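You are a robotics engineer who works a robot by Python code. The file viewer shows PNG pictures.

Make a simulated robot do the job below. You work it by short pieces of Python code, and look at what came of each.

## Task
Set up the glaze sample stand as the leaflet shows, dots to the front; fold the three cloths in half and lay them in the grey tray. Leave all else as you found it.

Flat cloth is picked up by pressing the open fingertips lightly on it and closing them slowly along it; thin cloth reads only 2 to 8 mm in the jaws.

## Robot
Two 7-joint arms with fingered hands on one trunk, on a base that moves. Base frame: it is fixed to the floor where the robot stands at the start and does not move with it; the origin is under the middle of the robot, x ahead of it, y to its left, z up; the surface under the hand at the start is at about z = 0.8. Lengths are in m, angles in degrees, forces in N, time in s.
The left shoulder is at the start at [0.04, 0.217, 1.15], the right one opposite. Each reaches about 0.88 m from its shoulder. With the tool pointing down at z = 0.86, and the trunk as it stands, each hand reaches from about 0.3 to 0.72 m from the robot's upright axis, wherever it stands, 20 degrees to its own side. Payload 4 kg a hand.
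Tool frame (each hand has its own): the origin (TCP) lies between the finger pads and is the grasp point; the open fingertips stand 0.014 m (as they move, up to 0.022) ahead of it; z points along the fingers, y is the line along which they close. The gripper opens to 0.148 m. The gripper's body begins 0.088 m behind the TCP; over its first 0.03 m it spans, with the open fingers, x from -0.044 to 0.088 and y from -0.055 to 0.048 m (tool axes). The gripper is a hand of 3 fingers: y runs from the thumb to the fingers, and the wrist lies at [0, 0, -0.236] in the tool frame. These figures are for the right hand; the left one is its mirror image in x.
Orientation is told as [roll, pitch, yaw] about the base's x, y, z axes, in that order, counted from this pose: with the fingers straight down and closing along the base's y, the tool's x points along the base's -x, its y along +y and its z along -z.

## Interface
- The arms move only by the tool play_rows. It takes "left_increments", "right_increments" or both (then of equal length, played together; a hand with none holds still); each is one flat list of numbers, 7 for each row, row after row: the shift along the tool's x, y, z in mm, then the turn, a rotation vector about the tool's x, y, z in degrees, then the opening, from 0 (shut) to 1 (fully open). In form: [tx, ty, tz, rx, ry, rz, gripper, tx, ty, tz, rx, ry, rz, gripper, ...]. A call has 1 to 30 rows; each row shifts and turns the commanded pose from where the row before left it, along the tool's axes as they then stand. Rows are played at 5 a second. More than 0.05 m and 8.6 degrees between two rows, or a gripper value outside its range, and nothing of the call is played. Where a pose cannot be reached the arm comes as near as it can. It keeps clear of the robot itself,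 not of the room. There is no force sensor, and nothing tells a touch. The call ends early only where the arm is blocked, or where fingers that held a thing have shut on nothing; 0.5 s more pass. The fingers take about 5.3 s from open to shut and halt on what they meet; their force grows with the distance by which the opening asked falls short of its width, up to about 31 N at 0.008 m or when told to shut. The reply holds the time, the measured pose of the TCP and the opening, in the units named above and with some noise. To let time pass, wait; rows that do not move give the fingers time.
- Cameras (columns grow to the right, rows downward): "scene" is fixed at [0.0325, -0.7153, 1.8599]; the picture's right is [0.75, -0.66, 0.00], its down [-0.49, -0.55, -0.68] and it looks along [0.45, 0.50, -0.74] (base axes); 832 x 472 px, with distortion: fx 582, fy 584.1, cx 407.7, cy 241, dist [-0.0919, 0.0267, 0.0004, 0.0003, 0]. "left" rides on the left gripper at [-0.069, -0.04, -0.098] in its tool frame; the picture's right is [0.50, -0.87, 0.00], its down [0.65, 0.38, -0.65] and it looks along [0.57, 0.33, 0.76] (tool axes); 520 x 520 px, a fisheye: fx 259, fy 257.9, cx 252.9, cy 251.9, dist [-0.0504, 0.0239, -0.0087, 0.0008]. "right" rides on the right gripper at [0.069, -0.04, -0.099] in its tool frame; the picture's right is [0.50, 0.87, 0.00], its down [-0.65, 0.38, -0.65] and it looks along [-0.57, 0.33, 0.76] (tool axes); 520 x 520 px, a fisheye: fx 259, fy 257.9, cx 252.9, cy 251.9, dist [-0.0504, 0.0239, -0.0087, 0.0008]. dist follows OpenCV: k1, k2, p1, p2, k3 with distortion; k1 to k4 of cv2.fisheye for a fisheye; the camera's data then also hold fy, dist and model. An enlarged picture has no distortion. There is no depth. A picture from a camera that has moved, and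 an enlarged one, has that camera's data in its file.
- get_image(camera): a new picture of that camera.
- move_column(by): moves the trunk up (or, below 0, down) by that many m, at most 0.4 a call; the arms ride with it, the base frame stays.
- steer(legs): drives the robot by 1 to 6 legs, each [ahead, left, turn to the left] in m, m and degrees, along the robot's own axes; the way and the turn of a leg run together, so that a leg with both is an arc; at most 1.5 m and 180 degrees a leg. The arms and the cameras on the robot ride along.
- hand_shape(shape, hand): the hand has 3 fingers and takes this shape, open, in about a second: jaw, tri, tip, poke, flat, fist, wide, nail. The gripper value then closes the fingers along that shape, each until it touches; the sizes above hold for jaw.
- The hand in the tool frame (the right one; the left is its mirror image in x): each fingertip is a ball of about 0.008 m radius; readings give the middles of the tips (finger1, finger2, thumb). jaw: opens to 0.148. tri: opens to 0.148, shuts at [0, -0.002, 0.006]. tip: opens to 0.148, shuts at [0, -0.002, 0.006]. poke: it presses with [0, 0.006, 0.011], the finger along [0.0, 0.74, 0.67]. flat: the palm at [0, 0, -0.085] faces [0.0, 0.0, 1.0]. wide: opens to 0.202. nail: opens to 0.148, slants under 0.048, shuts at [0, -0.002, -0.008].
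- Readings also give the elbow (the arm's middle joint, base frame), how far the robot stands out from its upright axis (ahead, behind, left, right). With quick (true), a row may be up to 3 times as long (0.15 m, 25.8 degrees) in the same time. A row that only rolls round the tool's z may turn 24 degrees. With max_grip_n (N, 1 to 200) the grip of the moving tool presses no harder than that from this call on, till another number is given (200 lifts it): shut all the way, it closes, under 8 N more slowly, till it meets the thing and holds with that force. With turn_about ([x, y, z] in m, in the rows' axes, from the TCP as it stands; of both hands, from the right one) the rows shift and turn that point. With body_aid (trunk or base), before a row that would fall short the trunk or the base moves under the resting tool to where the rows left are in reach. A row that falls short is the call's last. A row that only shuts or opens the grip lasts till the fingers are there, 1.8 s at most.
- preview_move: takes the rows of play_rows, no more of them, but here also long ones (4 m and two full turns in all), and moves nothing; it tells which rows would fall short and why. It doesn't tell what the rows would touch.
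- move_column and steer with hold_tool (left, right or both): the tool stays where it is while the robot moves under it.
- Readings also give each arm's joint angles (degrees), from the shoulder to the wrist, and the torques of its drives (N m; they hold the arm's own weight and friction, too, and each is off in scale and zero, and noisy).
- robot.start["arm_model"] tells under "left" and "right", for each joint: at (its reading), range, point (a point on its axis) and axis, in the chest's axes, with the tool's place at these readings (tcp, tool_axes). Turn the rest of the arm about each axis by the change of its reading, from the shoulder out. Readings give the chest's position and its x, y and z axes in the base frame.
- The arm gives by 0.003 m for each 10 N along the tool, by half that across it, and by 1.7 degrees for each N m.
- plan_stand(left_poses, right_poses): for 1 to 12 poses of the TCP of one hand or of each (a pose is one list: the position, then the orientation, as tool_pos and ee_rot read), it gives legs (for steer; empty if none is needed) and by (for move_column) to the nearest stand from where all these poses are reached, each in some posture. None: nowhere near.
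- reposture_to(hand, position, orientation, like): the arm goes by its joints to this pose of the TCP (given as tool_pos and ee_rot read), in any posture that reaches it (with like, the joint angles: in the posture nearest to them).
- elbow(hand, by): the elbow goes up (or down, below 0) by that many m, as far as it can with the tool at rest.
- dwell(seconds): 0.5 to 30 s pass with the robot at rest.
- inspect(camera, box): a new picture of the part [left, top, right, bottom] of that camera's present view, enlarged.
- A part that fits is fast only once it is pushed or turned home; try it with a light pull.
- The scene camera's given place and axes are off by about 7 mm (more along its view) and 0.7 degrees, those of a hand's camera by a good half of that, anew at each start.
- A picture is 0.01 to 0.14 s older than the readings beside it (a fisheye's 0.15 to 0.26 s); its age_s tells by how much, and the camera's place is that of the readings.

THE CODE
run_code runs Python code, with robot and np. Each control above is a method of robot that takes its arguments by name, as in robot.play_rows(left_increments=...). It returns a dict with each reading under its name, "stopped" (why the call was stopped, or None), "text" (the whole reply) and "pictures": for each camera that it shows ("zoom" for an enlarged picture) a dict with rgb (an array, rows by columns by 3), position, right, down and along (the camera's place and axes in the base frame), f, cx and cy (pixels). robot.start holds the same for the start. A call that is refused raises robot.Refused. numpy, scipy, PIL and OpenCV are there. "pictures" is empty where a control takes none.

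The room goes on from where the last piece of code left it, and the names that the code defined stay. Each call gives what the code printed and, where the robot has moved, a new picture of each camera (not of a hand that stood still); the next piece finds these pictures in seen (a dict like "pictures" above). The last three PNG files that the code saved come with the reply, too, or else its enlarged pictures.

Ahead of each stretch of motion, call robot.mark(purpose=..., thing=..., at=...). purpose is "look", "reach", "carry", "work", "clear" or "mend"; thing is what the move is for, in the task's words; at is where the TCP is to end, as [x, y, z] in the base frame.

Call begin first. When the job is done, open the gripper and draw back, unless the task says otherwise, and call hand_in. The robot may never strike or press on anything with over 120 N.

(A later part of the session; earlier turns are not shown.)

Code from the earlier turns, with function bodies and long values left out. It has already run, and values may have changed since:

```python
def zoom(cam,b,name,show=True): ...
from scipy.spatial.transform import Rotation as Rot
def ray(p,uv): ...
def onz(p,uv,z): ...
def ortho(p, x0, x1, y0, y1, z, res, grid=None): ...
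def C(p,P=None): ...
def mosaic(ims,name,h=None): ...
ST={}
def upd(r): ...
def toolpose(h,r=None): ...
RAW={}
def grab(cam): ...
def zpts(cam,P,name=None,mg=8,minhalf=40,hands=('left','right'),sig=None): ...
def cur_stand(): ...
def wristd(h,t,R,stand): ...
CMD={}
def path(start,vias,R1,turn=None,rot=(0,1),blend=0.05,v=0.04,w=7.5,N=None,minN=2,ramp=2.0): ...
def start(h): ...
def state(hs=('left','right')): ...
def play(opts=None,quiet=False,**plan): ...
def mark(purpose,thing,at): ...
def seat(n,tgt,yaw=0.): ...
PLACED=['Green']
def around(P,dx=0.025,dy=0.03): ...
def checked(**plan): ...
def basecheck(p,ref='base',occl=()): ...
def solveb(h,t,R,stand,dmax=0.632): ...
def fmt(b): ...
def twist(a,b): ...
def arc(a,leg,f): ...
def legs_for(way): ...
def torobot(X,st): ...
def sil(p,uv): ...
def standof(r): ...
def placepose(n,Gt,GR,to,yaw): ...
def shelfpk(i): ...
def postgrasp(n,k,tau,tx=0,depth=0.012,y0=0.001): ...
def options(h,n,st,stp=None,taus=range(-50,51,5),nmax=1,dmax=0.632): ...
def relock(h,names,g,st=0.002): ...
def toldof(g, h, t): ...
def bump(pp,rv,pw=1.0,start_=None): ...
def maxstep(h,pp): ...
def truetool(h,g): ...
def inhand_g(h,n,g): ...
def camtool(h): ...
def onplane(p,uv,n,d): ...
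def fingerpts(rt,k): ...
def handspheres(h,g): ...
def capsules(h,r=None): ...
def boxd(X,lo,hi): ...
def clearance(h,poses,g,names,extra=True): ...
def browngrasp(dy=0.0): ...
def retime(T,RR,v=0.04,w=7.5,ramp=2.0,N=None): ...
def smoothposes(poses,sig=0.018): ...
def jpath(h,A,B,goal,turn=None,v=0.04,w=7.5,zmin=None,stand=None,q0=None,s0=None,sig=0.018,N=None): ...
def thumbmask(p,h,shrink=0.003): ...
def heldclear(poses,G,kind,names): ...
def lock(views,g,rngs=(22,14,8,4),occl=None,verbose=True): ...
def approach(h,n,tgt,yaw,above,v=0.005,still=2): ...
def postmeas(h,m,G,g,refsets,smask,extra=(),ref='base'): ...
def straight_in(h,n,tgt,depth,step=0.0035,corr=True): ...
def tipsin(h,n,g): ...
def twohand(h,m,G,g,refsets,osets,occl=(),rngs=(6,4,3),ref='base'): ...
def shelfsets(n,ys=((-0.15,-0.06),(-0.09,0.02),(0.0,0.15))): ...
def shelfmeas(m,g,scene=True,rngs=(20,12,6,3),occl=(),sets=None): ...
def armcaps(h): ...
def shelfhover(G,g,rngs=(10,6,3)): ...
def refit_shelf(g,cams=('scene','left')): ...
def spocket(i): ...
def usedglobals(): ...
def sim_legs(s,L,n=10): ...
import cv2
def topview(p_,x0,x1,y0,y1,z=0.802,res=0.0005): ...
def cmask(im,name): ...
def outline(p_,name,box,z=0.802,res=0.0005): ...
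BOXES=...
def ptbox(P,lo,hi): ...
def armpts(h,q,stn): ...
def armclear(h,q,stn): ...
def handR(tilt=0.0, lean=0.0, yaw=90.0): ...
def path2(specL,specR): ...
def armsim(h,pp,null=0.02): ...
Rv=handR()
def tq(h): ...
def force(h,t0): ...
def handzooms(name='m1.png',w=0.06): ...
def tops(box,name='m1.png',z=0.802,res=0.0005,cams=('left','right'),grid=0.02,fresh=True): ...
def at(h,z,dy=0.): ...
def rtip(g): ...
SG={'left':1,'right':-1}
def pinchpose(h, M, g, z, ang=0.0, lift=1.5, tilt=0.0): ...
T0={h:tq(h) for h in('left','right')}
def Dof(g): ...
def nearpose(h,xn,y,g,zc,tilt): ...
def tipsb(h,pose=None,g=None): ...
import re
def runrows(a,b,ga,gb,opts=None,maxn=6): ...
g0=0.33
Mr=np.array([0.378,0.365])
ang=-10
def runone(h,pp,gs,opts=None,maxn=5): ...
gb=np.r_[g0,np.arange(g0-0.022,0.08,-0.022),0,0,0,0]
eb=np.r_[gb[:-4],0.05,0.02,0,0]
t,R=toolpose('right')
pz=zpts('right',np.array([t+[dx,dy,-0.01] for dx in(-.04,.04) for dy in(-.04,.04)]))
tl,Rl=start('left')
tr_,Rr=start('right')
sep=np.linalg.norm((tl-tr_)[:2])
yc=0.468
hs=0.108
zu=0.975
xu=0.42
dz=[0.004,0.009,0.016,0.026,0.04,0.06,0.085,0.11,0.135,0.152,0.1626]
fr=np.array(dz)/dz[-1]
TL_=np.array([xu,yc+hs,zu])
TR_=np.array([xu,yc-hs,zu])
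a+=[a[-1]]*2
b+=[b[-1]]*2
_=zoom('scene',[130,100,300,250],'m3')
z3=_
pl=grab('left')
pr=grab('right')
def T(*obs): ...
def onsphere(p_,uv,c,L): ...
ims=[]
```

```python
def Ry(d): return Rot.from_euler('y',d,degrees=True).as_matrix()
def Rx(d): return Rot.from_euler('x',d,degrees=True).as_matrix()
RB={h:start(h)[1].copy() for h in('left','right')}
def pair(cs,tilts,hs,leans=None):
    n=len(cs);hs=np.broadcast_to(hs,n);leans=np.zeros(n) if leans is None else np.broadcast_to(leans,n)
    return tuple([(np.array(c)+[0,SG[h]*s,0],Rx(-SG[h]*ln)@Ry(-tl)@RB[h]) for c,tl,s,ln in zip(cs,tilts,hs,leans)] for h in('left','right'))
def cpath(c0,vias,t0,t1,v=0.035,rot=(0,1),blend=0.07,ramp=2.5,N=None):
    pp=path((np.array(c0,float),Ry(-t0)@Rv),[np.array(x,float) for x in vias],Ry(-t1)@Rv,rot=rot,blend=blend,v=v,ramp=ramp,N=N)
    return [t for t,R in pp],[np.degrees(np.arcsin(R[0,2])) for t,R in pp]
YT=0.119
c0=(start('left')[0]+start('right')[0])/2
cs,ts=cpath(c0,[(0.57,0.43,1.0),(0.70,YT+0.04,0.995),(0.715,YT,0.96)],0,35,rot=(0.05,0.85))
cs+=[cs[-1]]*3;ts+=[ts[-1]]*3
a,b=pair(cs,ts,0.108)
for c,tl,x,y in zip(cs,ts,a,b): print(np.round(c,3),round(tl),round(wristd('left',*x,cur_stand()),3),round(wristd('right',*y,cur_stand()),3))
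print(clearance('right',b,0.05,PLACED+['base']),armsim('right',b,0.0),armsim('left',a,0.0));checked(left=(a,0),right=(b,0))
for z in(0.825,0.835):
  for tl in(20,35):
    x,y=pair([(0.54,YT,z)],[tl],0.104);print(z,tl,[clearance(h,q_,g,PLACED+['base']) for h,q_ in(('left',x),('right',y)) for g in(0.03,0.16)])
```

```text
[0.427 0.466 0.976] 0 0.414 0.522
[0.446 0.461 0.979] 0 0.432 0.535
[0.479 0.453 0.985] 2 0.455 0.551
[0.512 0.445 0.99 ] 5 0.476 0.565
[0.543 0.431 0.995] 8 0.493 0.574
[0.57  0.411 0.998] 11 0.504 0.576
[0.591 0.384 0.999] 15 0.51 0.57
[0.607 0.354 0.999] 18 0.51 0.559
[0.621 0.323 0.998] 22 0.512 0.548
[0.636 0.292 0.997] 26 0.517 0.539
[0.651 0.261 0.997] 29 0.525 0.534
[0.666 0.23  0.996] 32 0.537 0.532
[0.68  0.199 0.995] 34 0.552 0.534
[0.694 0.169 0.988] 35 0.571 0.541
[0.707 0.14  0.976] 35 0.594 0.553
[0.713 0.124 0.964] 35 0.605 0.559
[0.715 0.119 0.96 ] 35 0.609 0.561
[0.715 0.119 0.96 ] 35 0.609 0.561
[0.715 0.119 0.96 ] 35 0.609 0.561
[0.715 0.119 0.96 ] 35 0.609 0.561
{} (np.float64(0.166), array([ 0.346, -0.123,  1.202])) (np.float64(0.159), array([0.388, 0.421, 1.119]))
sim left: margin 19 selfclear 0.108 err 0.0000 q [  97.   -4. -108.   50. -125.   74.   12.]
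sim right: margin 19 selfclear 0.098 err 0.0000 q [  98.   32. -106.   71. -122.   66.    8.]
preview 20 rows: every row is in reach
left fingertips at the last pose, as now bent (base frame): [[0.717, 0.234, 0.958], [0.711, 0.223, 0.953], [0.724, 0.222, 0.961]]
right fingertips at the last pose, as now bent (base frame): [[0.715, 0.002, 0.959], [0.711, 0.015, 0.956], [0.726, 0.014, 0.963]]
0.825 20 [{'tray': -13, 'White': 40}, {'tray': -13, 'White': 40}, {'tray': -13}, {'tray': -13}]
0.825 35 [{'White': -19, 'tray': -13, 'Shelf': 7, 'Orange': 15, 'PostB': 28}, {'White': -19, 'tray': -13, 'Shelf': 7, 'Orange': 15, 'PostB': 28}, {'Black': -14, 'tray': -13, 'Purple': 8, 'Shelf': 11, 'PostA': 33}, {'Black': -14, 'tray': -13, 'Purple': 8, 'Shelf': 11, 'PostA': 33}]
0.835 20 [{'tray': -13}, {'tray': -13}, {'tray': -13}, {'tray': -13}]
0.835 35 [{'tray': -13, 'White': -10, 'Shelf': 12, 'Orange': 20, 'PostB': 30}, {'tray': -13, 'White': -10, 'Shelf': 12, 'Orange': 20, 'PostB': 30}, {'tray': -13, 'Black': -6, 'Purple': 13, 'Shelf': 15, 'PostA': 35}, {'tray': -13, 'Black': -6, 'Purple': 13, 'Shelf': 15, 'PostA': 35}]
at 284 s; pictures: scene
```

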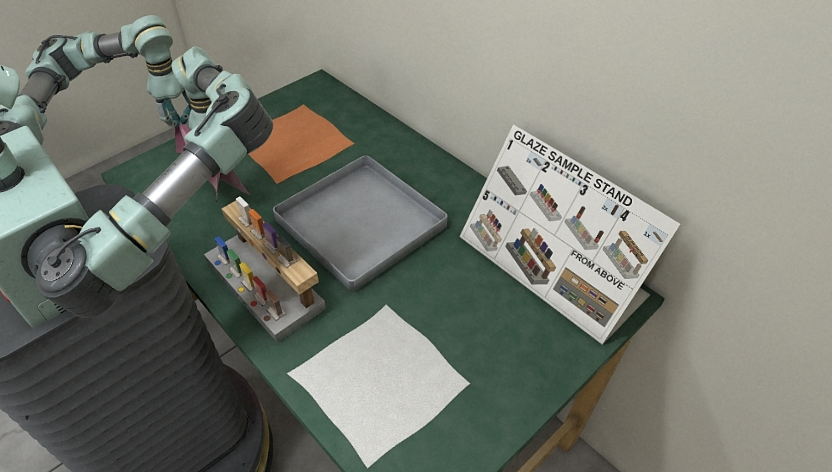

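```python
mark('carry','pink cloth',b[-1][0])
play(left=(a,0),right=(b,0))
z3=zoom('scene',[290,110,460,290],'m3');z3['cam']='scene'
```

```text
left [0.7147 0.2271 0.9602] [-30.8, -18.0, 65.6] open 0.0109 q [91.5, -1.2, -92.2, 54.1, -143.7, 85.0, 7.3] elbow [0.391, 0.434, 1.16] err [-0.3  0.1  0.2] [ 0.07 -0.18  0.11]
   tips [[-7.4, 3.5, 3.8], [7.2, 4.6, 3.2], [-0.4, -9.2, 4.6]] tq [32.18, -0.31, 5.36, 0.35, -0.36, -0.48, -0.18]
right [0.7148 0.0109 0.9604] [-31.9, 12.0, 106.2] open 0.0126 q [101.6, 31.6, -110.8, 73.2, -120.0, 64.1, 11.8] elbow [0.343, -0.128, 1.207] err [-0.2 -0.1  0.4] [ 0.   -0.08  0.07]
   tips [[8.0, 3.6, 3.2], [-6.1, 4.1, 2.0], [0.3, -10.4, 3.9]] tq [20.12, -2.26, 3.99, -2.29, -0.25, 0.12, 0.06]
t 288.9 base [-0.015, 0.2608, -0.5] chest [-0.0082, 0.2574, 1.1509] stopped None
m3 2.62 times; it has an f, cx and cy of its own (474, 832, 3)
at 289 s; pictures: scene, right, left, m3.png
```

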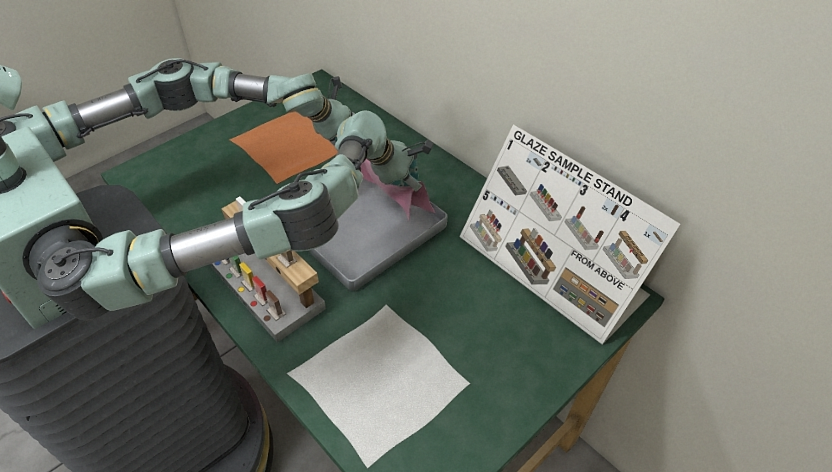

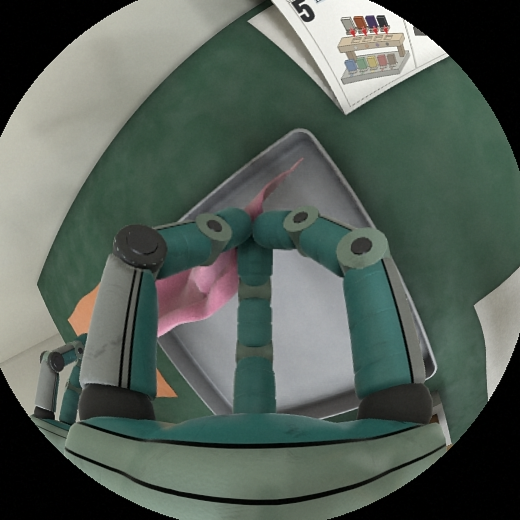

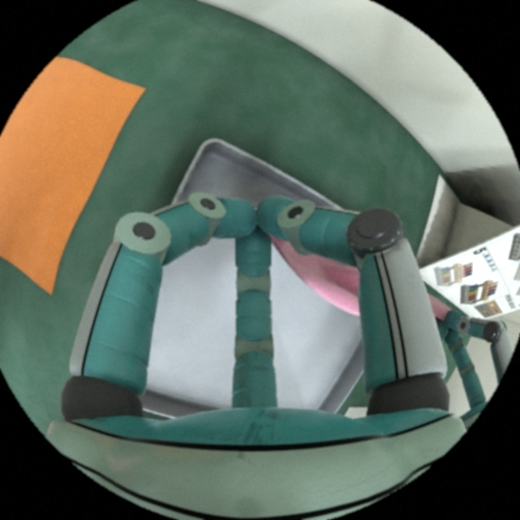

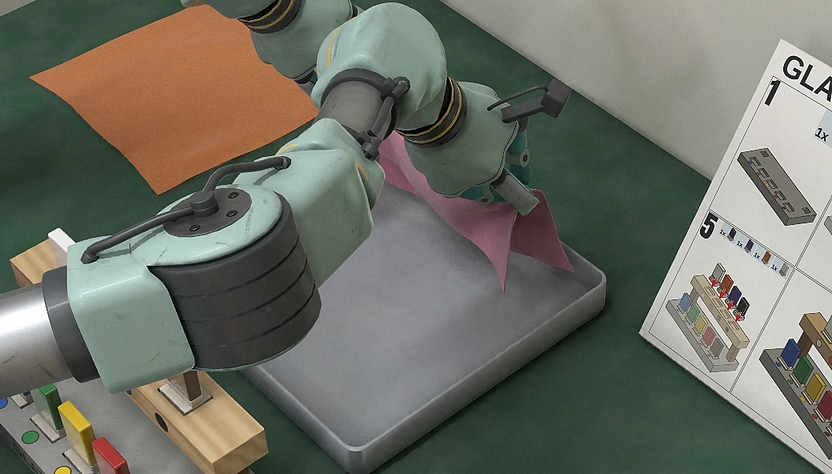

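```python
pl=grab('left');pr=grab('right')
print('R far',T((z3,(575,271)),(pr,(303,158))))
cR_=toolpose('right')[0]+toolpose('right')[1]@[0,0,0.004]
def sph2(p_,uv,c,L):
    cc=C(p_);d=np.ravel(ray(cc,uv));d/=np.linalg.norm(d);o=np.array(cc['position']);b_=d@(o-c);q_=np.sqrt(max(0,b_*b_-((o-c)@(o-c)-L*L)));return np.round([o+d*(-b_+q_),o+d*(-b_-q_)],4)
print('R near',sph2(z3,(503,292),cR_,0.113))
# tray corners (outer rim) from two views
for nm,u1,u2 in(('far right',(606,281),(302,128)),):
    print(nm,T((z3,u1),(pr,u2)))
for z in(0.834,0.838,0.842):
    print(z,[np.round(np.ravel(onz(C(pr),uv,z))[:2],4).tolist() for uv in((250,161),(350,185),(400,262),(340,410))],[np.round(np.ravel(onz(C(z3),uv,z))[:2],4).tolist() for uv in((585,260),(560,322),(420,417),(310,412))])
TRAY=dict(x0=0.480,x1=0.789,y0=-0.041,y1=0.278,zr=0.839,zf=0.805,w=0.004)
def trayboxes():
    t=TRAY;w=t['w'];return [(np.array(lo),np.array(hi)) for lo,hi in(((t['x0'],t['y0'],.8),(t['x0']+w,t['y1'],t['zr'])),((t['x1']-w,t['y0'],.8),(t['x1'],t['y1'],t['zr'])),((t['x0'],t['y0'],.8),(t['x1'],t['y0']+w,t['zr'])),((t['x0'],t['y1']-w,.8),(t['x1'],t['y1'],t['zr'])),((t['x0'],t['y0'],.8),(t['x1'],t['y1'],t['zf'])))]
def hclear(h,pp,g):
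    S_=np.array(handspheres(h,g));best={}
    for t,R in pp:
        P_=t+S_[:,:3]@R.T
        for nm,(lo,hi) in list(zip(('near','far','right','left','floor'),trayboxes()))+list(zip(('tiles','shelf','base','low'),BOXES)):
            d=(ptbox(P_,lo,hi)-S_[:,3]).min();best[nm]=min(best.get(nm,1),d)
    return {k:int(v*1000) for k,v in best.items() if v<0.03}
print(np.round(handspheres('right',0.0)[:10],3))
for z in(0.822,0.83):
  for tl in(10,20):
    x,y=pair([(0.54,YT,z)],[tl],0.104);print(z,tl,[hclear(h,q_,g) for h,q_ in(('left',x),('right',y)) for g in(0.0,0.16)])
```

```text
R far (array([ 0.7566, -0.0256,  0.8561]), np.float64(0.6))
R near [[ 0.6965  0.0063  0.846 ]
 [ 0.6328 -0.0632  0.9433]]
far right (array([ 0.7848, -0.041 ,  0.8355]), np.float64(0.6))
0.834 [[0.7898, 0.0202], [0.7153, -0.0465], [0.628, -0.0514], [0.4788, 0.0892]] [[0.7904, -0.0066], [0.717, -0.0485], [0.5497, -0.0474], [0.483, 0.0215]]
0.838 [[0.7885, 0.0193], [0.7152, -0.0464], [0.6293, -0.0511], [0.4826, 0.0871]] [[0.7875, -0.0094], [0.7143, -0.0511], [0.5477, -0.05], [0.4812, 0.0186]]
0.842 [[0.7872, 0.0184], [0.7151, -0.0462], [0.6307, -0.0509], [0.4864, 0.0851]] [[0.7845, -0.0122], [0.7117, -0.0537], [0.5456, -0.0527], [0.4795, 0.0157]]
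[[ 0.007  0.004  0.006  0.008]
 [ 0.013  0.007  0.     0.01 ]
 [ 0.018  0.011 -0.006  0.011]
 [ 0.024  0.014 -0.012  0.013]
 [ 0.029  0.017 -0.021  0.013]
 [ 0.034  0.02  -0.031  0.013]
 [ 0.039  0.022 -0.04   0.013]
 [ 0.038  0.022 -0.057  0.013]
 [ 0.036  0.021 -0.073  0.013]
 [ 0.035  0.02  -0.09   0.014]]
0.822 10 [{'near': 5, 'left': 5, 'floor': 1}, {'near': 0, 'left': 0, 'floor': 0}, {'near': 10, 'right': 6, 'floor': 2}, {'near': 5, 'right': 0, 'floor': 0}]
0.822 20 [{'near': -4, 'left': 4, 'floor': 0}, {'near': -6, 'left': -1, 'floor': -2}, {'near': 1, 'right': 4, 'floor': 1}, {'near': -1, 'right': 0, 'floor': -1}]
0.83 10 [{'near': 9, 'left': 9, 'floor': 9}, {'near': 5, 'left': 2, 'floor': 7}, {'near': 14, 'right': 9, 'floor': 10}, {'near': 9, 'right': 4, 'floor': 8}]
0.83 20 [{'near': 2, 'left': 8, 'floor': 8}, {'near': -2, 'left': 2, 'floor': 5}, {'near': 7, 'right': 8, 'floor': 9}, {'near': 2, 'right': 3, 'floor': 6}]
at 289 s; pictures: none, as the robot has not moved
```

```python
TRAY.update(y0=-0.048,x0=0.481);YT=0.116
from scipy.interpolate import PchipInterpolator as PI
def stroke(keys,v=0.016,ramp=2):
    K=np.array(keys,float);s=np.r_[0,np.cumsum(np.linalg.norm(np.diff(K[:,:3],axis=0),axis=1))];F=PI(s,K)
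    n=int(np.ceil(s[-1]/v))+ramp;w=np.minimum(1,np.minimum(np.arange(n)+1,n-np.arange(n))/(ramp+1));u=np.cumsum(w)/w.sum()*s[-1]
    X=F(u);return [x[:3] for x in X],[x[3] for x in X]
keys=[(0.715,0.119,0.96,35),(0.714,YT,0.932,35),(0.695,YT,0.916,34),(0.645,YT,0.909,27),(0.615,YT,0.897,21),(0.588,YT,0.876,16),(0.565,YT,0.850,12),(0.549,YT,0.830,10)]
cs,ts=stroke(keys);cs+=[cs[-1]]*2;ts+=[ts[-1]]*2
a,b=pair(cs,ts,np.linspace(0.108,0.107,len(cs)))
print(len(a),hclear('left',a,0.0),hclear('right',b,0.0),armsim('left',a,0.0),armsim('right',b,0.0),max(wristd('left',*x,cur_stand()) for x in a))
checked(left=(a,0),right=(b,0))
```

```text
19 {'near': 16, 'left': 9, 'floor': 9} {'near': 20, 'right': 10, 'floor': 10} (np.float64(0.078), array([0.391, 0.468, 1.1  ])) (np.float64(0.082), array([ 0.328, -0.165,  1.171])) 0.6073007006397761
sim left: margin 20 selfclear 0.096 err 0.0000 q [  91.    2. -109.   74. -118.   83.   21.]
sim right: margin 37 selfclear 0.171 err 0.0000 q [  90.   40. -107.   91. -121.   81.   11.]
preview 19 rows: every row is in reach
left fingertips at the last pose, as now bent (base frame): [[0.55, 0.231, 0.827], [0.542, 0.219, 0.825], [0.558, 0.218, 0.827]]
right fingertips at the last pose, as now bent (base frame): [[0.548, 0.001, 0.828], [0.544, 0.013, 0.828], [0.559, 0.012, 0.828]]
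at 289 s; pictures: scene
```

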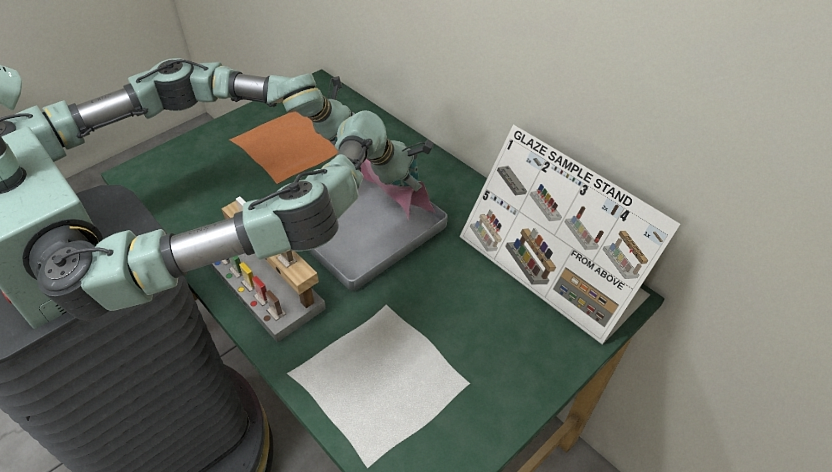

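```python
k=next(i for i,c in enumerate(cs) if c[0]<0.635)+1;print(k,cs[k-1])
mark('work','pink cloth',b[-1][0])
play(left=(a[:k],0),right=(b[:k],0))
z3=zoom('scene',[290,130,460,290],'m3');z3['cam']='scene'
```

```text
9 [0.6266 0.116  0.9027]
left [0.6258 0.2234 0.9027] [-19.7, -12.7, 62.6] open 0.0109 q [90.7, 3.1, -97.1, 70.3, -137.2, 91.6, 14.7] elbow [0.393, 0.462, 1.153] err [-0.8 -0.2 -0. ] [0.01 0.14 0.05]
   tips [[-7.4, 3.5, 3.8], [7.2, 4.6, 3.2], [-0.4, -9.2, 4.6]] tq [29.34, -0.04, 6.76, -0.55, -0.26, -0.19, -0.13]
right [0.6267 0.0086 0.9036] [-20.4, 8.4, 108.1] open 0.0115 q [101.0, 37.0, -113.7, 87.2, -119.1, 71.0, 14.9] elbow [0.326, -0.159, 1.199] err [0.1 0.2 0.9] [ 0.09  0.18 -0.09]
   tips [[8.0, 3.6, 3.2], [-6.3, 4.0, 2.9], [0.3, -10.4, 3.9]] tq [18.25, -2.41, 4.12, -1.48, -0.09, 0.32, 0.09]
t 291.8 base [-0.015, 0.2608, -0.5] chest [-0.0085, 0.2573, 1.1513] stopped None
m3 2.95 times; it has an f, cx and cy of its own (474, 832, 3)
at 292 s; pictures: scene, right, left, m3.png
```

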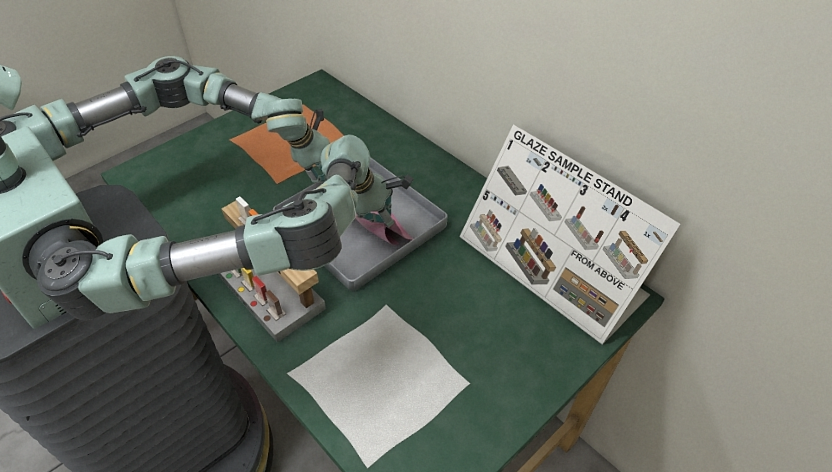

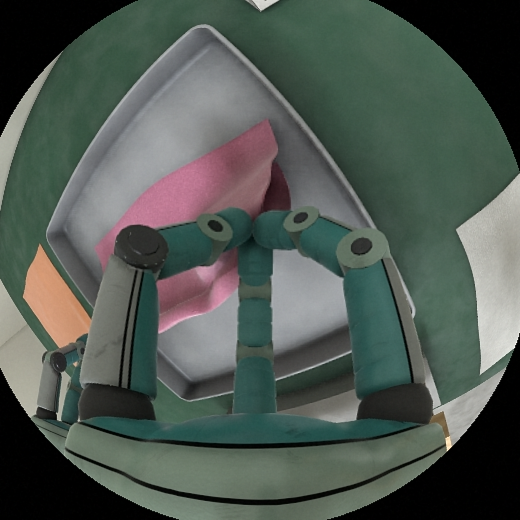

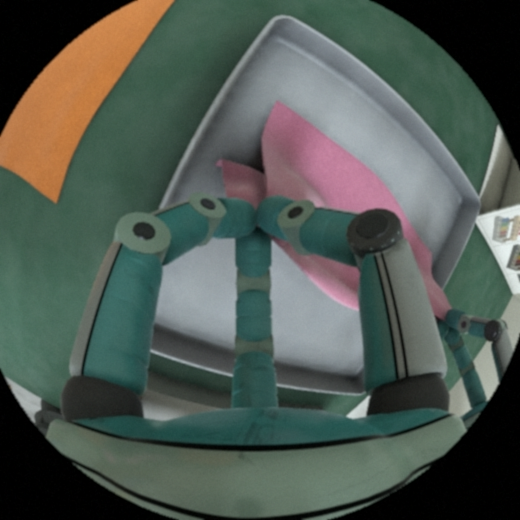

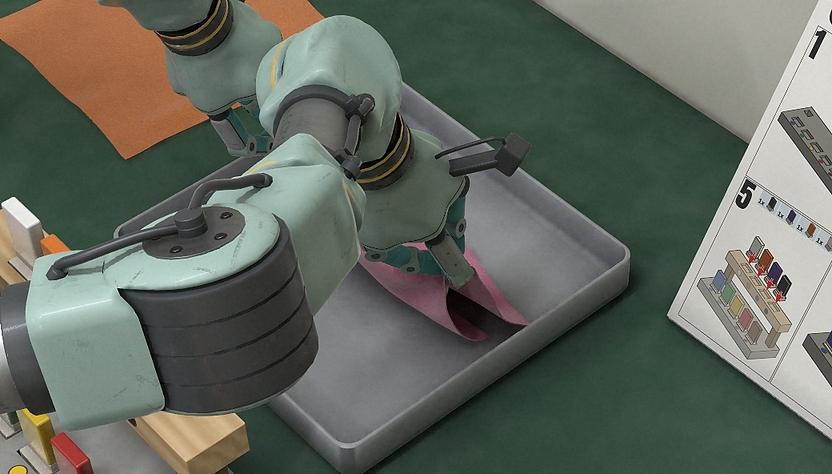

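```python
play(left=(a[k:],0),right=(b[k:],0))
z3=zoom('scene',[290,150,460,300],'m3');z3['cam']='scene'
_=tops((0.47,0.80,-0.06,0.29),'m2.png',z=0.808)
```

```text
left [0.5481 0.223  0.8298] [-7.7, -6.4, 60.6] open 0.0109 q [84.6, 4.3, -98.1, 75.6, -132.0, 94.7, 16.0] elbow [0.392, 0.469, 1.113] err [-0.9  0.  -0.2] [0.13 0.16 0.03]
   tips [[-7.4, 3.5, 3.8], [7.2, 4.6, 3.2], [-0.4, -9.2, 4.6]] tq [28.16, -1.53, 6.18, 0.89, -0.12, -0.17, -0.23]
right [0.5487 0.0089 0.8306] [-7.8, 4.2, 109.5] open 0.0112 q [96.1, 38.6, -116.1, 92.6, -115.7, 74.6, 14.6] elbow [0.324, -0.167, 1.171] err [-0.3 -0.1  0.6] [-0.01 -0.   -0.09]
   tips [[6.3, 4.4, 2.7], [-6.3, 4.0, 2.9], [0.3, -10.4, 3.9]] tq [16.59, -2.35, 4.37, -1.39, -0.02, 0.39, 0.14]
t 294.8 base [-0.015, 0.2608, -0.5] chest [-0.0088, 0.2572, 1.1513] stopped None
m3 3.15 times; it has an f, cx and cy of its own (474, 832, 3)
at 295 s; pictures: scene, right, left, m3.png, m2.png
```

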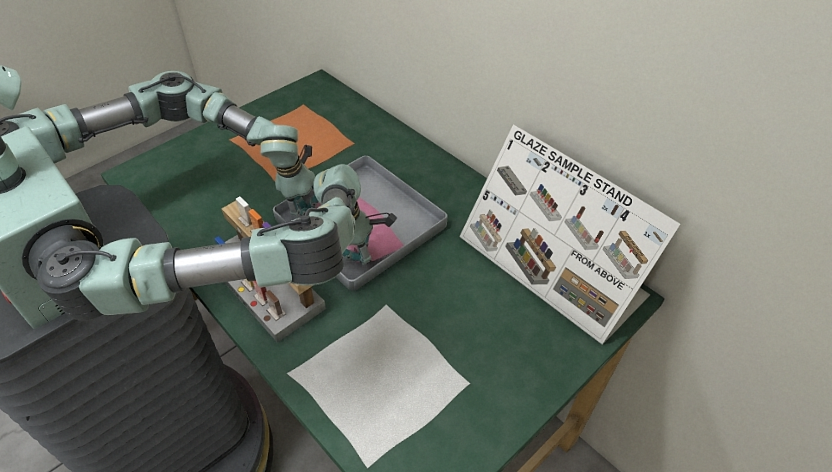

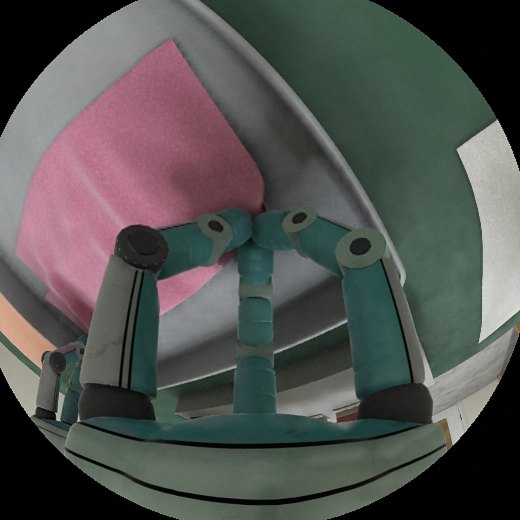

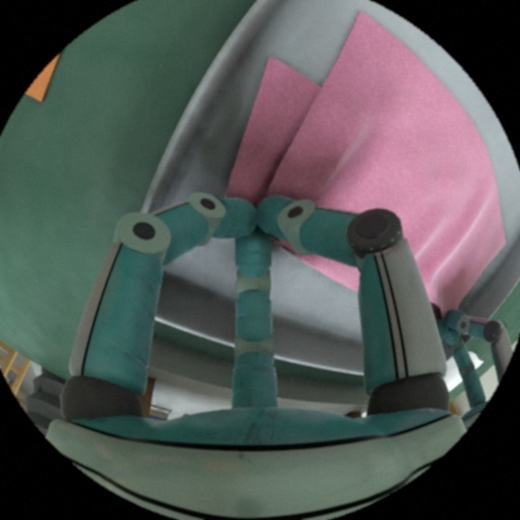

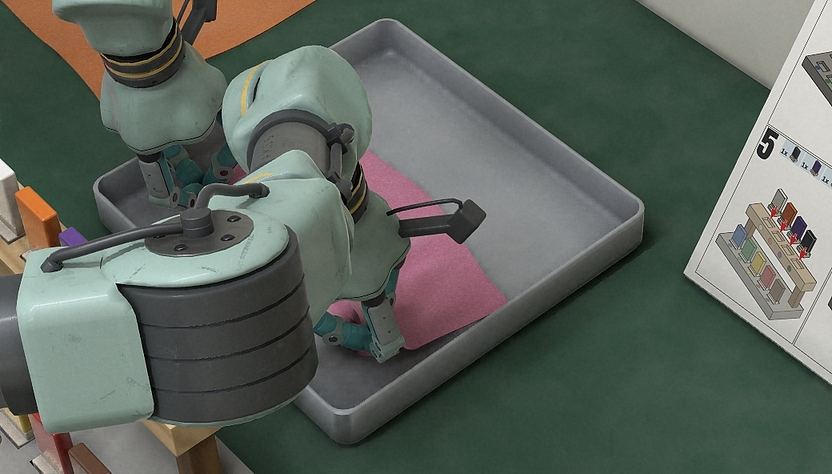

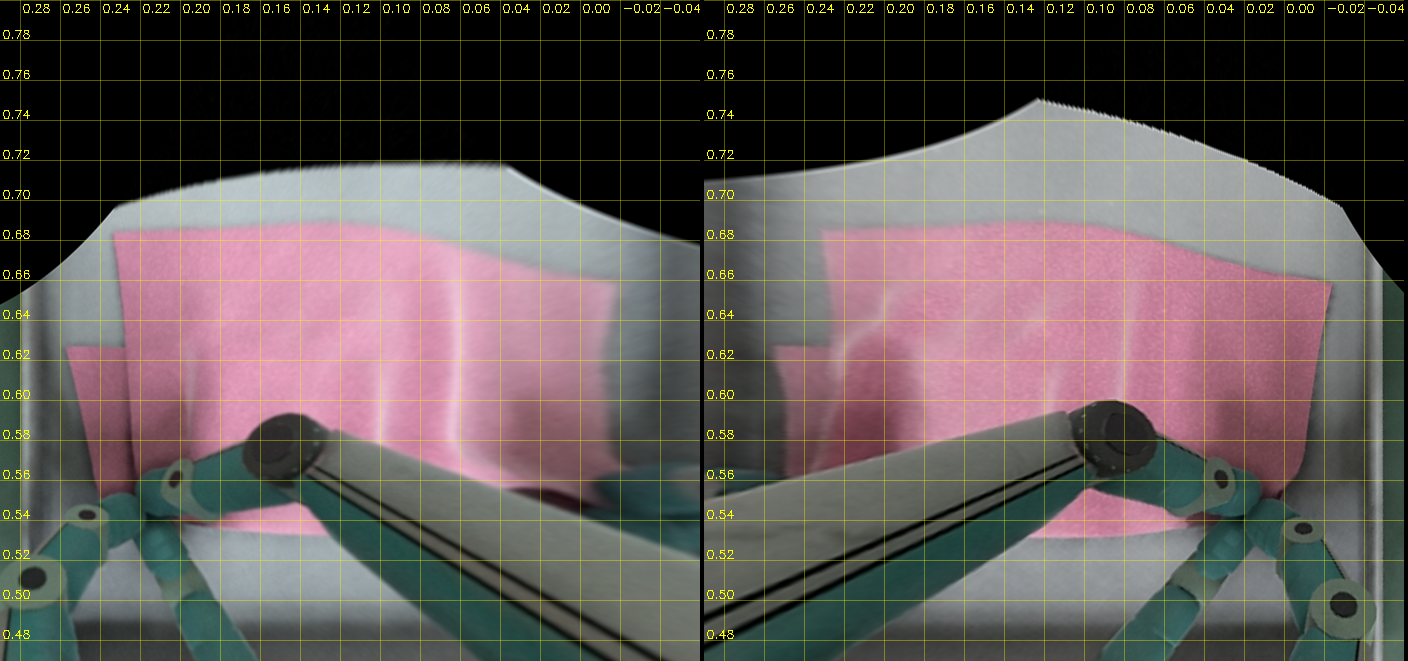

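```python
cs,ts=stroke([(0.549,YT,0.830,10),(0.548,YT,0.87,5),(0.538,YT,0.93,-3),(0.525,YT,0.975,-8)],v=0.03)
a,b=pair(cs,ts,0.107)
print(hclear('left',a,0.0),hclear('right',b,0.0),armsim('left',a,0.0),armsim('right',b,0.0));checked(left=(a,0),right=(b,0))
WH={'left':np.array([0.385,-0.1197-0.018]),'right':np.array([0.380,-0.3833+0.018])}
for yr in(-0.01,0.02,0.04):
    stn=(-0.005,yr,0.0,0.003);print('y_r',yr)
    for h in('left','right'):
        P_=[('white',pinchpose(h,WH[h],0.33,0.815)),('white0',pinchpose(h,WH[h],0.0,0.815)),('up',pinchpose(h,WH[h]+[0.1,0],0.0,0.99))]
        for nm,c,tl in(('start',(0.515,YT,0.965),-20),('end',(0.72,YT,0.83),24),('far',(0.715,YT,0.96),35)): P_.append((nm,pair([c],[tl],0.107)[0 if h=='left' else 1][0]))
        for nm,(t,R) in P_:
            s_=solveb(h,t,R,stn,0.642)
            print('  ',h,nm,round(wristd(h,t,R,stn),3),None if s_ is None else (fmt(s_),np.round(armpts(h,s_[1],stn)[1][3],3).tolist(),round(float(armclear(h,s_[1],stn)),3)))
```

```text
{'near': 23, 'left': 13, 'floor': 19} {'near': 26, 'right': 15, 'floor': 20} (np.float64(0.087), array([0.389, 0.439, 1.206])) (np.float64(0.092), array([ 0.33 , -0.133,  1.256]))
sim left: margin 22 selfclear 0.093 err 0.0000 q [ 102.   -1. -103.   59. -104.  111.   -8.]
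sim right: margin 33 selfclear 0.171 err 0.0000 q [ 108.   33. -112.   77. -103.  109.  -16.]
preview 7 rows: every row is in reach
left fingertips at the last pose, as now bent (base frame): [[0.525, 0.231, 0.972], [0.517, 0.219, 0.972], [0.533, 0.218, 0.969]]
right fingertips at the last pose, as now bent (base frame): [[0.523, 0.002, 0.973], [0.519, 0.013, 0.973], [0.533, 0.012, 0.97]]
y_r -0.01
   left white 0.495 ('0.043 d0.49 [87, -6, -106, 92, -120, 91, 42]', [0.395, 0.141, 1.127], 0.048)
   left white0 0.503 ('0.038 d0.50 [87, -8, -106, 89, -120, 91, 41]', [0.392, 0.129, 1.126], 0.05)
   left up 0.573 ('0.034 d0.57 [105, -9, -100, 67, -104, 104, 11]', [0.38, 0.119, 1.241], 0.171)
   left start 0.562 ('0.089 d0.56 [104, 29, -112, 71, -104, 121, -34]', [0.36, 0.362, 1.223], 0.197)
   left end 0.599 ('0.107 d0.60 [84, 24, -101, 55, -121, 67, -10]', [0.378, 0.33, 1.111], 0.091)
   left far 0.545 ('0.085 d0.54 [97, 33, -103, 76, -130, 70, 3]', [0.356, 0.381, 1.184], 0.166)
   right white 0.389 ('0.065 d0.39 [72, 70, -89, 118, -133, 97, -10]', [0.179, -0.561, 1.108], 0.296)
   right white0 0.385 ('0.062 d0.38 [73, 69, -90, 119, -133, 97, -8]', [0.187, -0.557, 1.108], 0.284)
   right up 0.471 ('0.109 d0.47 [108, 57, -103, 98, -118, 112, -27]', [0.248, -0.518, 1.217], 0.379)
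   right start 0.615 ('0.048 d0.62 [99, -4, -106, 47, -99, 123, -14]', [0.394, -0.174, 1.203], 0.201)
   right end 0.649 None
   right far 0.599 ('0.054 d0.60 [98, -1, -108, 55, -125, 74, 23]', [0.397, -0.19, 1.195], 0.185)
y_r 0.02
   left white 0.515 ('0.031 d0.52 [87, -10, -106, 86, -119, 91, 40]', [0.388, 0.142, 1.124], 0.047)
   left white0 0.524 ('0.027 d0.52 [86, -12, -105, 83, -119, 91, 39]', [0.384, 0.13, 1.123], 0.049)
   left up 0.591 ('0.021 d0.59 [105, -15, -100, 59, -105, 106, 8]', [0.371, 0.115, 1.236], 0.166)
   left start 0.562 ('0.091 d0.56 [104, 26, -111, 71, -103, 120, -31]', [0.368, 0.374, 1.223], 0.201)
   left end 0.599 ('0.106 d0.60 [84, 21, -102, 55, -122, 67, -7]', [0.384, 0.342, 1.113], 0.101)
   left far 0.545 ('0.084 d0.55 [98, 30, -104, 76, -130, 71, 6]', [0.365, 0.392, 1.189], 0.172)
   right white 0.402 ('0.072 d0.40 [70, 73, -86, 115, -132, 96, -16]', [0.16, -0.538, 1.11], 0.296)
   right white0 0.396 ('0.069 d0.40 [71, 72, -87, 116, -132, 96, -14]', [0.168, -0.535, 1.109], 0.284)
   right up 0.481 ('0.108 d0.48 [109, 60, -104, 96, -119, 113, -32]', [0.235, -0.497, 1.213], 0.366)
   right start 0.604 ('0.061 d0.60 [100, 1, -107, 53, -99, 122, -13]', [0.397, -0.176, 1.208], 0.204)
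   right end 0.639 ('0.039 d0.64 [83, -8, -103, 28, -118, 72, 2]', [0.39, -0.12, 1.101], 0.095)
   right far 0.588 ('0.066 d0.59 [99, 4, -108, 60, -126, 74, 24]', [0.399, -0.19, 1.199], 0.186)
y_r 0.04
   left white 0.53 ('0.024 d0.53 [86, -14, -105, 81, -119, 92, 38]', [0.382, 0.143, 1.122], 0.045)
   left white0 0.539 ('0.019 d0.54 [86, -16, -105, 79, -119, 92, 37]', [0.378, 0.131, 1.12], 0.048)
   left up 0.604 ('0.011 d0.60 [104, -19, -100, 53, -105, 107, 6]', [0.362, 0.111, 1.231], 0.161)
   left start 0.563 ('0.093 d0.56 [103, 24, -110, 70, -102, 119, -29]', [0.373, 0.381, 1.222], 0.203)
   left end 0.6 ('0.105 d0.60 [85, 19, -103, 55, -122, 68, -5]', [0.388, 0.348, 1.114], 0.106)
   left far 0.546 ('0.084 d0.55 [98, 27, -105, 76, -130, 71, 9]', [0.371, 0.398, 1.192], 0.175)
   right white 0.411 ('0.077 d0.41 [69, 75, -84, 113, -131, 95, -20]', [0.15, -0.522, 1.111], 0.296)
   right white0 0.405 ('0.074 d0.41 [69, 74, -85, 114, -131, 96, -18]', [0.156, -0.52, 1.11], 0.284)
   right up 0.488 ('0.107 d0.49 [109, 61, -104, 94, -119, 113, -36]', [0.228, -0.483, 1.211], 0.358)
   right start 0.598 ('0.068 d0.60 [100, 4, -107, 56, -99, 121, -13]', [0.397, -0.176, 1.21], 0.205)
   right end 0.633 ('0.050 d0.63 [84, -3, -104, 34, -119, 71, 4]', [0.395, -0.127, 1.105], 0.103)
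   right far 0.581 ('0.074 d0.58 [99, 7, -108, 63, -126, 74, 24]', [0.398, -0.19, 1.2], 0.187)
at 295 s; pictures: scene
```

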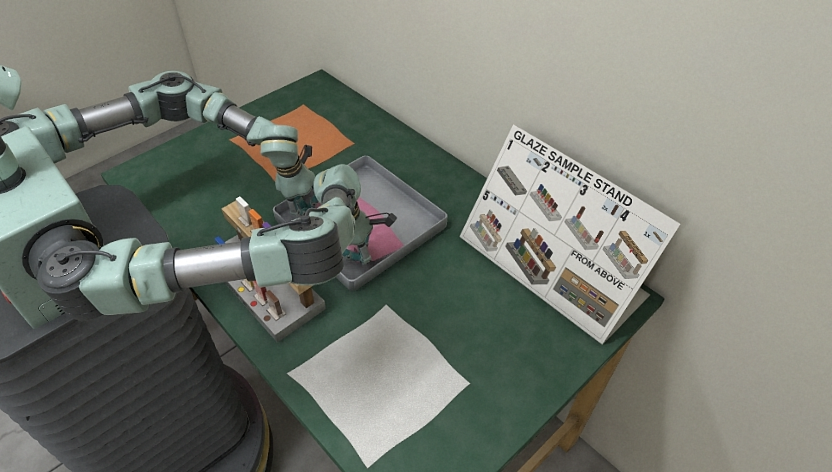

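```python
mark('mend','pink cloth',b[-1][0])
play(left=(a,0),right=(b,0))
assert ST.get('stopped') is None
keep={h:start(h) for h in('left','right')}
L=legs_for([cur_stand()[:3],(-0.007,0.025,0)])
r=upd(robot.steer(legs=L,hold_tool='both'));CMD.clear();print([ (k,r[k]) for k in r if 'stopped' in k])
state();print(cur_stand())
z3=zoom('scene',[260,110,460,300],'m3');z3['cam']='scene'
```

```text
left [0.5247 0.2228 0.9749] [7.8, 2.7, 60.1] open 0.0109 q [99.7, 0.4, -96.5, 60.7, -111.0, 115.8, -8.4] elbow [0.388, 0.444, 1.21] err [-0.3 -0.2 -0.1] [-0.05  0.11  0.02]
   tips [[-7.4, 3.5, 3.8], [7.2, 4.6, 3.2], [-0.4, -9.2, 4.6]] tq [29.24, 0.32, 5.83, -0.67, 0.09, -0.01, -0.13]
right [0.5251 0.0092 0.976 ] [8.8, -1.9, 109.9] open 0.0101 q [111.7, 32.8, -118.1, 79.3, -96.9, 104.0, -13.9] elbow [0.325, -0.137, 1.258] err [0.1 0.2 1. ] [ 0.08 -0.33 -0.03]
   tips [[6.3, 4.4, 2.7], [-6.0, 5.7, 3.4], [-0.4, -8.9, 3.7]] tq [17.58, -3.37, 3.76, -2.68, 0.24, 0.57, 0.04]
t 297.3 base [-0.015, 0.2608, -0.5] chest [-0.0086, 0.2572, 1.1513] stopped None
leg [0.0078, -0.2322, 0.5214] gap [np.float64(0.008), np.float64(0.007), np.float64(0.007), np.float64(0.006), np.float64(0.005), np.float64(0.005), np.float64(0.004), np.float64(0.003), np.float64(0.002)]
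[('stopped', None)]
left [0.5245 0.226  0.9743] [7.7, 2.8, 60.0] open 0.0109 q [102.4, 32.2, -100.1, 83.4, -112.4, 115.2, -18.2] elbow [0.351, 0.414, 1.216]
   tips [[-7.4, 3.5, 3.8], [7.2, 4.6, 3.2], [-0.4, -9.2, 4.6]] tq [27.72, -2.58, 6.42, -0.95, 0.09, 0.0, -0.19]
right [0.5238 0.0117 0.9764] [9.1, -1.8, 109.7] open 0.0098 q [106.9, 6.4, -109.8, 69.1, -93.5, 104.0, 4.3] elbow [0.384, -0.202, 1.249]
   tips [[6.3, 4.4, 2.7], [-6.0, 5.7, 3.4], [-0.4, -8.9, 3.7]] tq [19.13, -0.45, 3.95, -2.98, 0.23, 0.65, 0.08]
t 302.6 base [-0.0078, 0.0283, -0.1] chest [-0.0026, 0.0296, 1.1511] stopped None
(np.float64(-0.007699980008117552), np.float64(0.029614279944022732), np.float64(-0.16042776338628537), np.float64(0.0019000000000000128))
m3 2.48 times; it has an f, cx and cy of its own (474, 832, 3)
at 303 s; pictures: scene, right, left, m3.png
```

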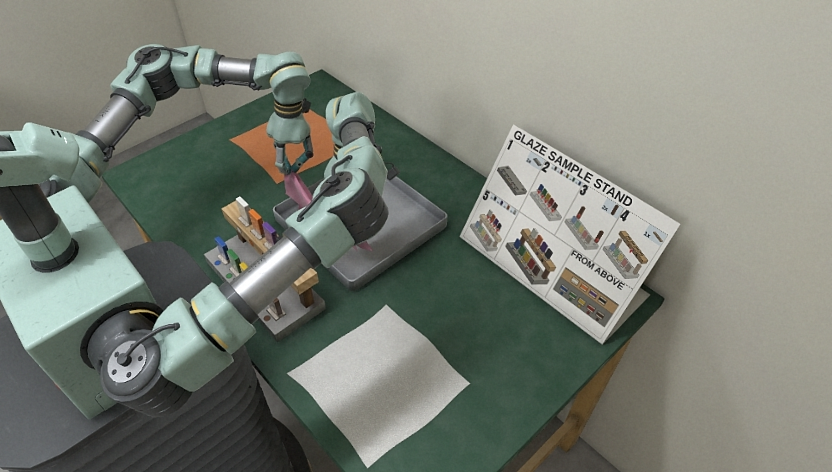

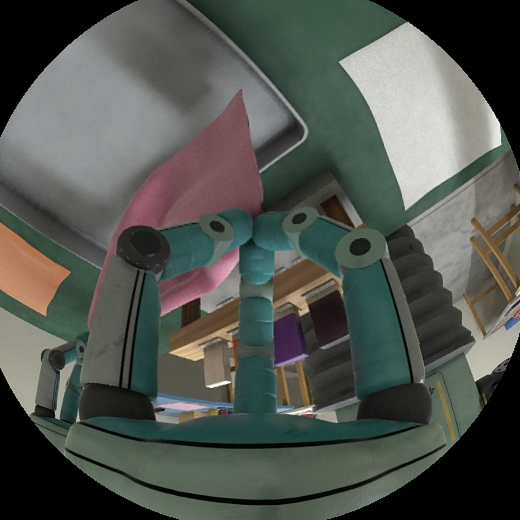

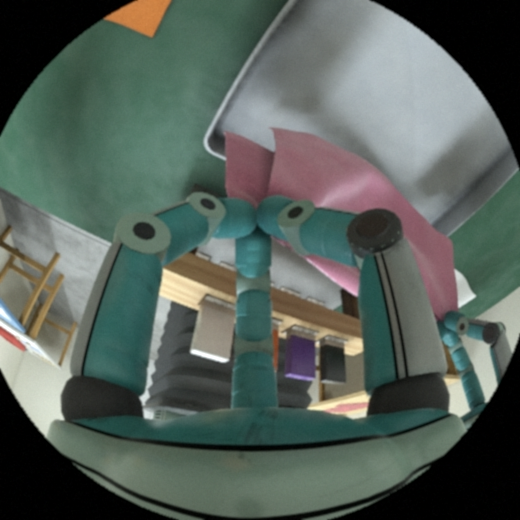

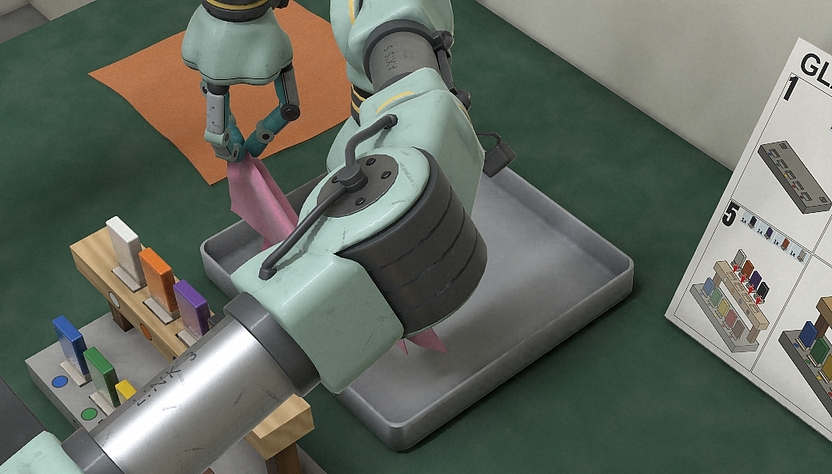

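```python
pl=grab('left');pr=grab('right')
cR_=toolpose('right')[0]+toolpose('right')[1]@[0,0,0.004];cL_=toolpose('left')[0]+toolpose('left')[1]@[0,0,0.004]
X,e=T((z3,(447,351)),(pr,(242,89)));print('R far',X,e,np.linalg.norm(X-cR_))
print('R near',sph2(z3,(406,354),cR_,0.113)[0])
X,e=T((z3,(231,209)),(pl,(225,131)));print('L near',X,e,np.linalg.norm(X-cL_))
print('L far',sph2(pl,(272,128),cL_,0.137)[0])
keys=[(0.524,0.119,0.975,-8),(0.526,YT,0.955,-17),(0.552,YT,0.936,-17),(0.595,YT,0.918,-9),(0.635,YT,0.899,1),(0.672,YT,0.872,12),(0.702,YT,0.845,22),(0.720,YT,0.828,27)]
cs,ts=stroke(keys);cs+=[cs[-1]]*2;ts+=[ts[-1]]*2
a,b=pair(cs,ts,0.107)
print(len(a),maxstep('left',a),hclear('left',a,0.0),hclear('right',b,0.0),armsim('left',a,0.0),armsim('right',b,0.0),np.round([wristd('right',*x,cur_stand()) for x in b],3))
checked(left=(a,0),right=(b,0))
```

```text
R far [ 0.5607 -0.0232  0.866 ] 1.0 0.11812042895311724
R near [0.5332 0.0043 0.8601]
L near [0.5198 0.2593 0.8734] 1.0 0.1025518007644212
L far [0.5286 0.2226 0.8335]
20 (np.float64(17.782589428426895), np.float64(5.073303572624054)) {'left': 7, 'floor': 6} {'right': 7, 'floor': 6} (np.float64(0.1), array([0.378, 0.356, 1.095])) (np.float64(0.113), array([ 0.392, -0.132,  1.118])) [0.582 0.601 0.609 0.623 0.634 0.637 0.638 0.639 0.638 0.637 0.635 0.633 0.631 0.628 0.626 0.627 0.628 0.629 0.629 0.629]
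sim left: margin 37 selfclear 0.128 err 0.0000 q [  85.   22. -104.   59. -124.   64.   -0.]
sim right: margin 16 selfclear 0.070 err 0.0001 q [  84.   -3. -106.   37. -120.   68.   10.]
preview 20 rows: every row is in reach
left fingertips at the last pose, as now bent (base frame): [[0.723, 0.228, 0.826], [0.716, 0.217, 0.822], [0.73, 0.216, 0.829]]
right fingertips at the last pose, as now bent (base frame): [[0.72, 0.0, 0.824], [0.716, 0.011, 0.822], [0.73, 0.01, 0.827]]
at 304 s; pictures: scene
```

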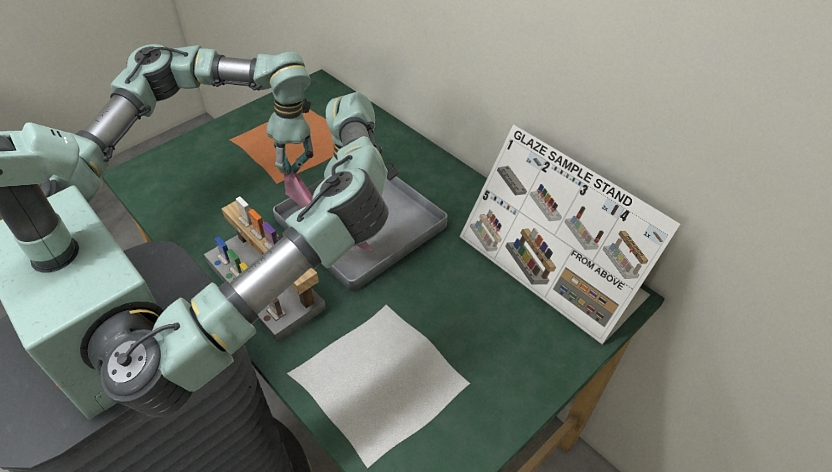

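```python
keys=[(0.524,0.119,0.975,-8),(0.508,YT,0.958,-16),(0.520,YT,0.937,-16),(0.555,YT,0.922,-13),(0.60,YT,0.913,-5),(0.640,YT,0.897,5),(0.675,YT,0.871,14),(0.703,YT,0.845,23),(0.720,YT,0.828,27)]
cs,ts=stroke(keys);cs+=[cs[-1]]*2;ts+=[ts[-1]]*2
a,b=pair(cs,ts,0.107)
w_=np.array([np.clip(min((i+1)/3,(0.70-c[0])/0.08),0,1) for i,c in enumerate(cs)])
a=[(t+[0,0,0.006*u],R) for (t,R),u in zip(a,w_)];b=[(t-[0,0,0.007*u],R) for (t,R),u in zip(b,w_)]
print(len(a),hclear('left',a,0.0),hclear('right',b,0.0),max(wristd('right',*x,cur_stand()) for x in b))
checked(left=(a,0),right=(b,0))
k=next(i for i,c in enumerate(cs) if c[0]>0.645)+1;print(k,cs[k-1])
mark('work','pink cloth',b[-1][0])
play(left=(a[:k],0),right=(b[:k],0))
z3=zoom('scene',[290,150,460,300],'m3');z3['cam']='scene'
```

```text
22 {'left': 7, 'floor': 6} {'right': 7, 'floor': 6} 0.629372473500274
sim left: margin 39 selfclear 0.128 err 0.0000 q [  85.   22. -105.   59. -124.   64.   -0.]
sim right: margin 20 selfclear 0.070 err 0.0000 q [  84.   -3. -106.   37. -120.   68.   10.]
preview 22 rows: every row is in reach
left fingertips at the last pose, as now bent (base frame): [[0.723, 0.228, 0.826], [0.716, 0.217, 0.822], [0.73, 0.216, 0.829]]
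right fingertips at the last pose, as now bent (base frame): [[0.721, 0.0, 0.824], [0.716, 0.011, 0.821], [0.73, 0.01, 0.827]]
13 [0.6503 0.116  0.8906]
left [0.6507 0.2208 0.8946] [-5.8, -5.4, 60.4] open 0.0109 q [92.2, 23.7, -99.0, 63.0, -119.4, 94.0, -18.0] elbow [0.379, 0.364, 1.16] err [ 0.4 -2.2  0.2] [ 0.19 -0.12  0.02]
   tips [[-7.4, 3.5, 3.8], [7.2, 4.6, 3.2], [-0.4, -9.2, 4.6]] tq [31.66, -0.9, 6.29, -0.24, 0.01, -0.18, -0.21]
right [0.6507 0.0067 0.8852] [-5.7, 3.3, 109.8] open 0.0098 q [95.2, -1.7, -113.8, 43.8, -99.9, 87.2, -2.1] elbow [0.395, -0.151, 1.173] err [ 0.4 -2.3 -1.1] [ 0.14 -0.14  0.07]
   tips [[6.3, 4.4, 2.7], [-6.0, 5.7, 3.4], [-0.4, -8.9, 3.7]] tq [20.97, -0.56, 2.12, -2.29, -0.03, 0.39, 0.1]
t 307.6 base [-0.0078, 0.0284, -0.1] chest [-0.0016, 0.0293, 1.1511] stopped None
m3 3.15 times; it has an f, cx and cy of its own (474, 832, 3)
at 308 s; pictures: scene, right, left, m3.png
```

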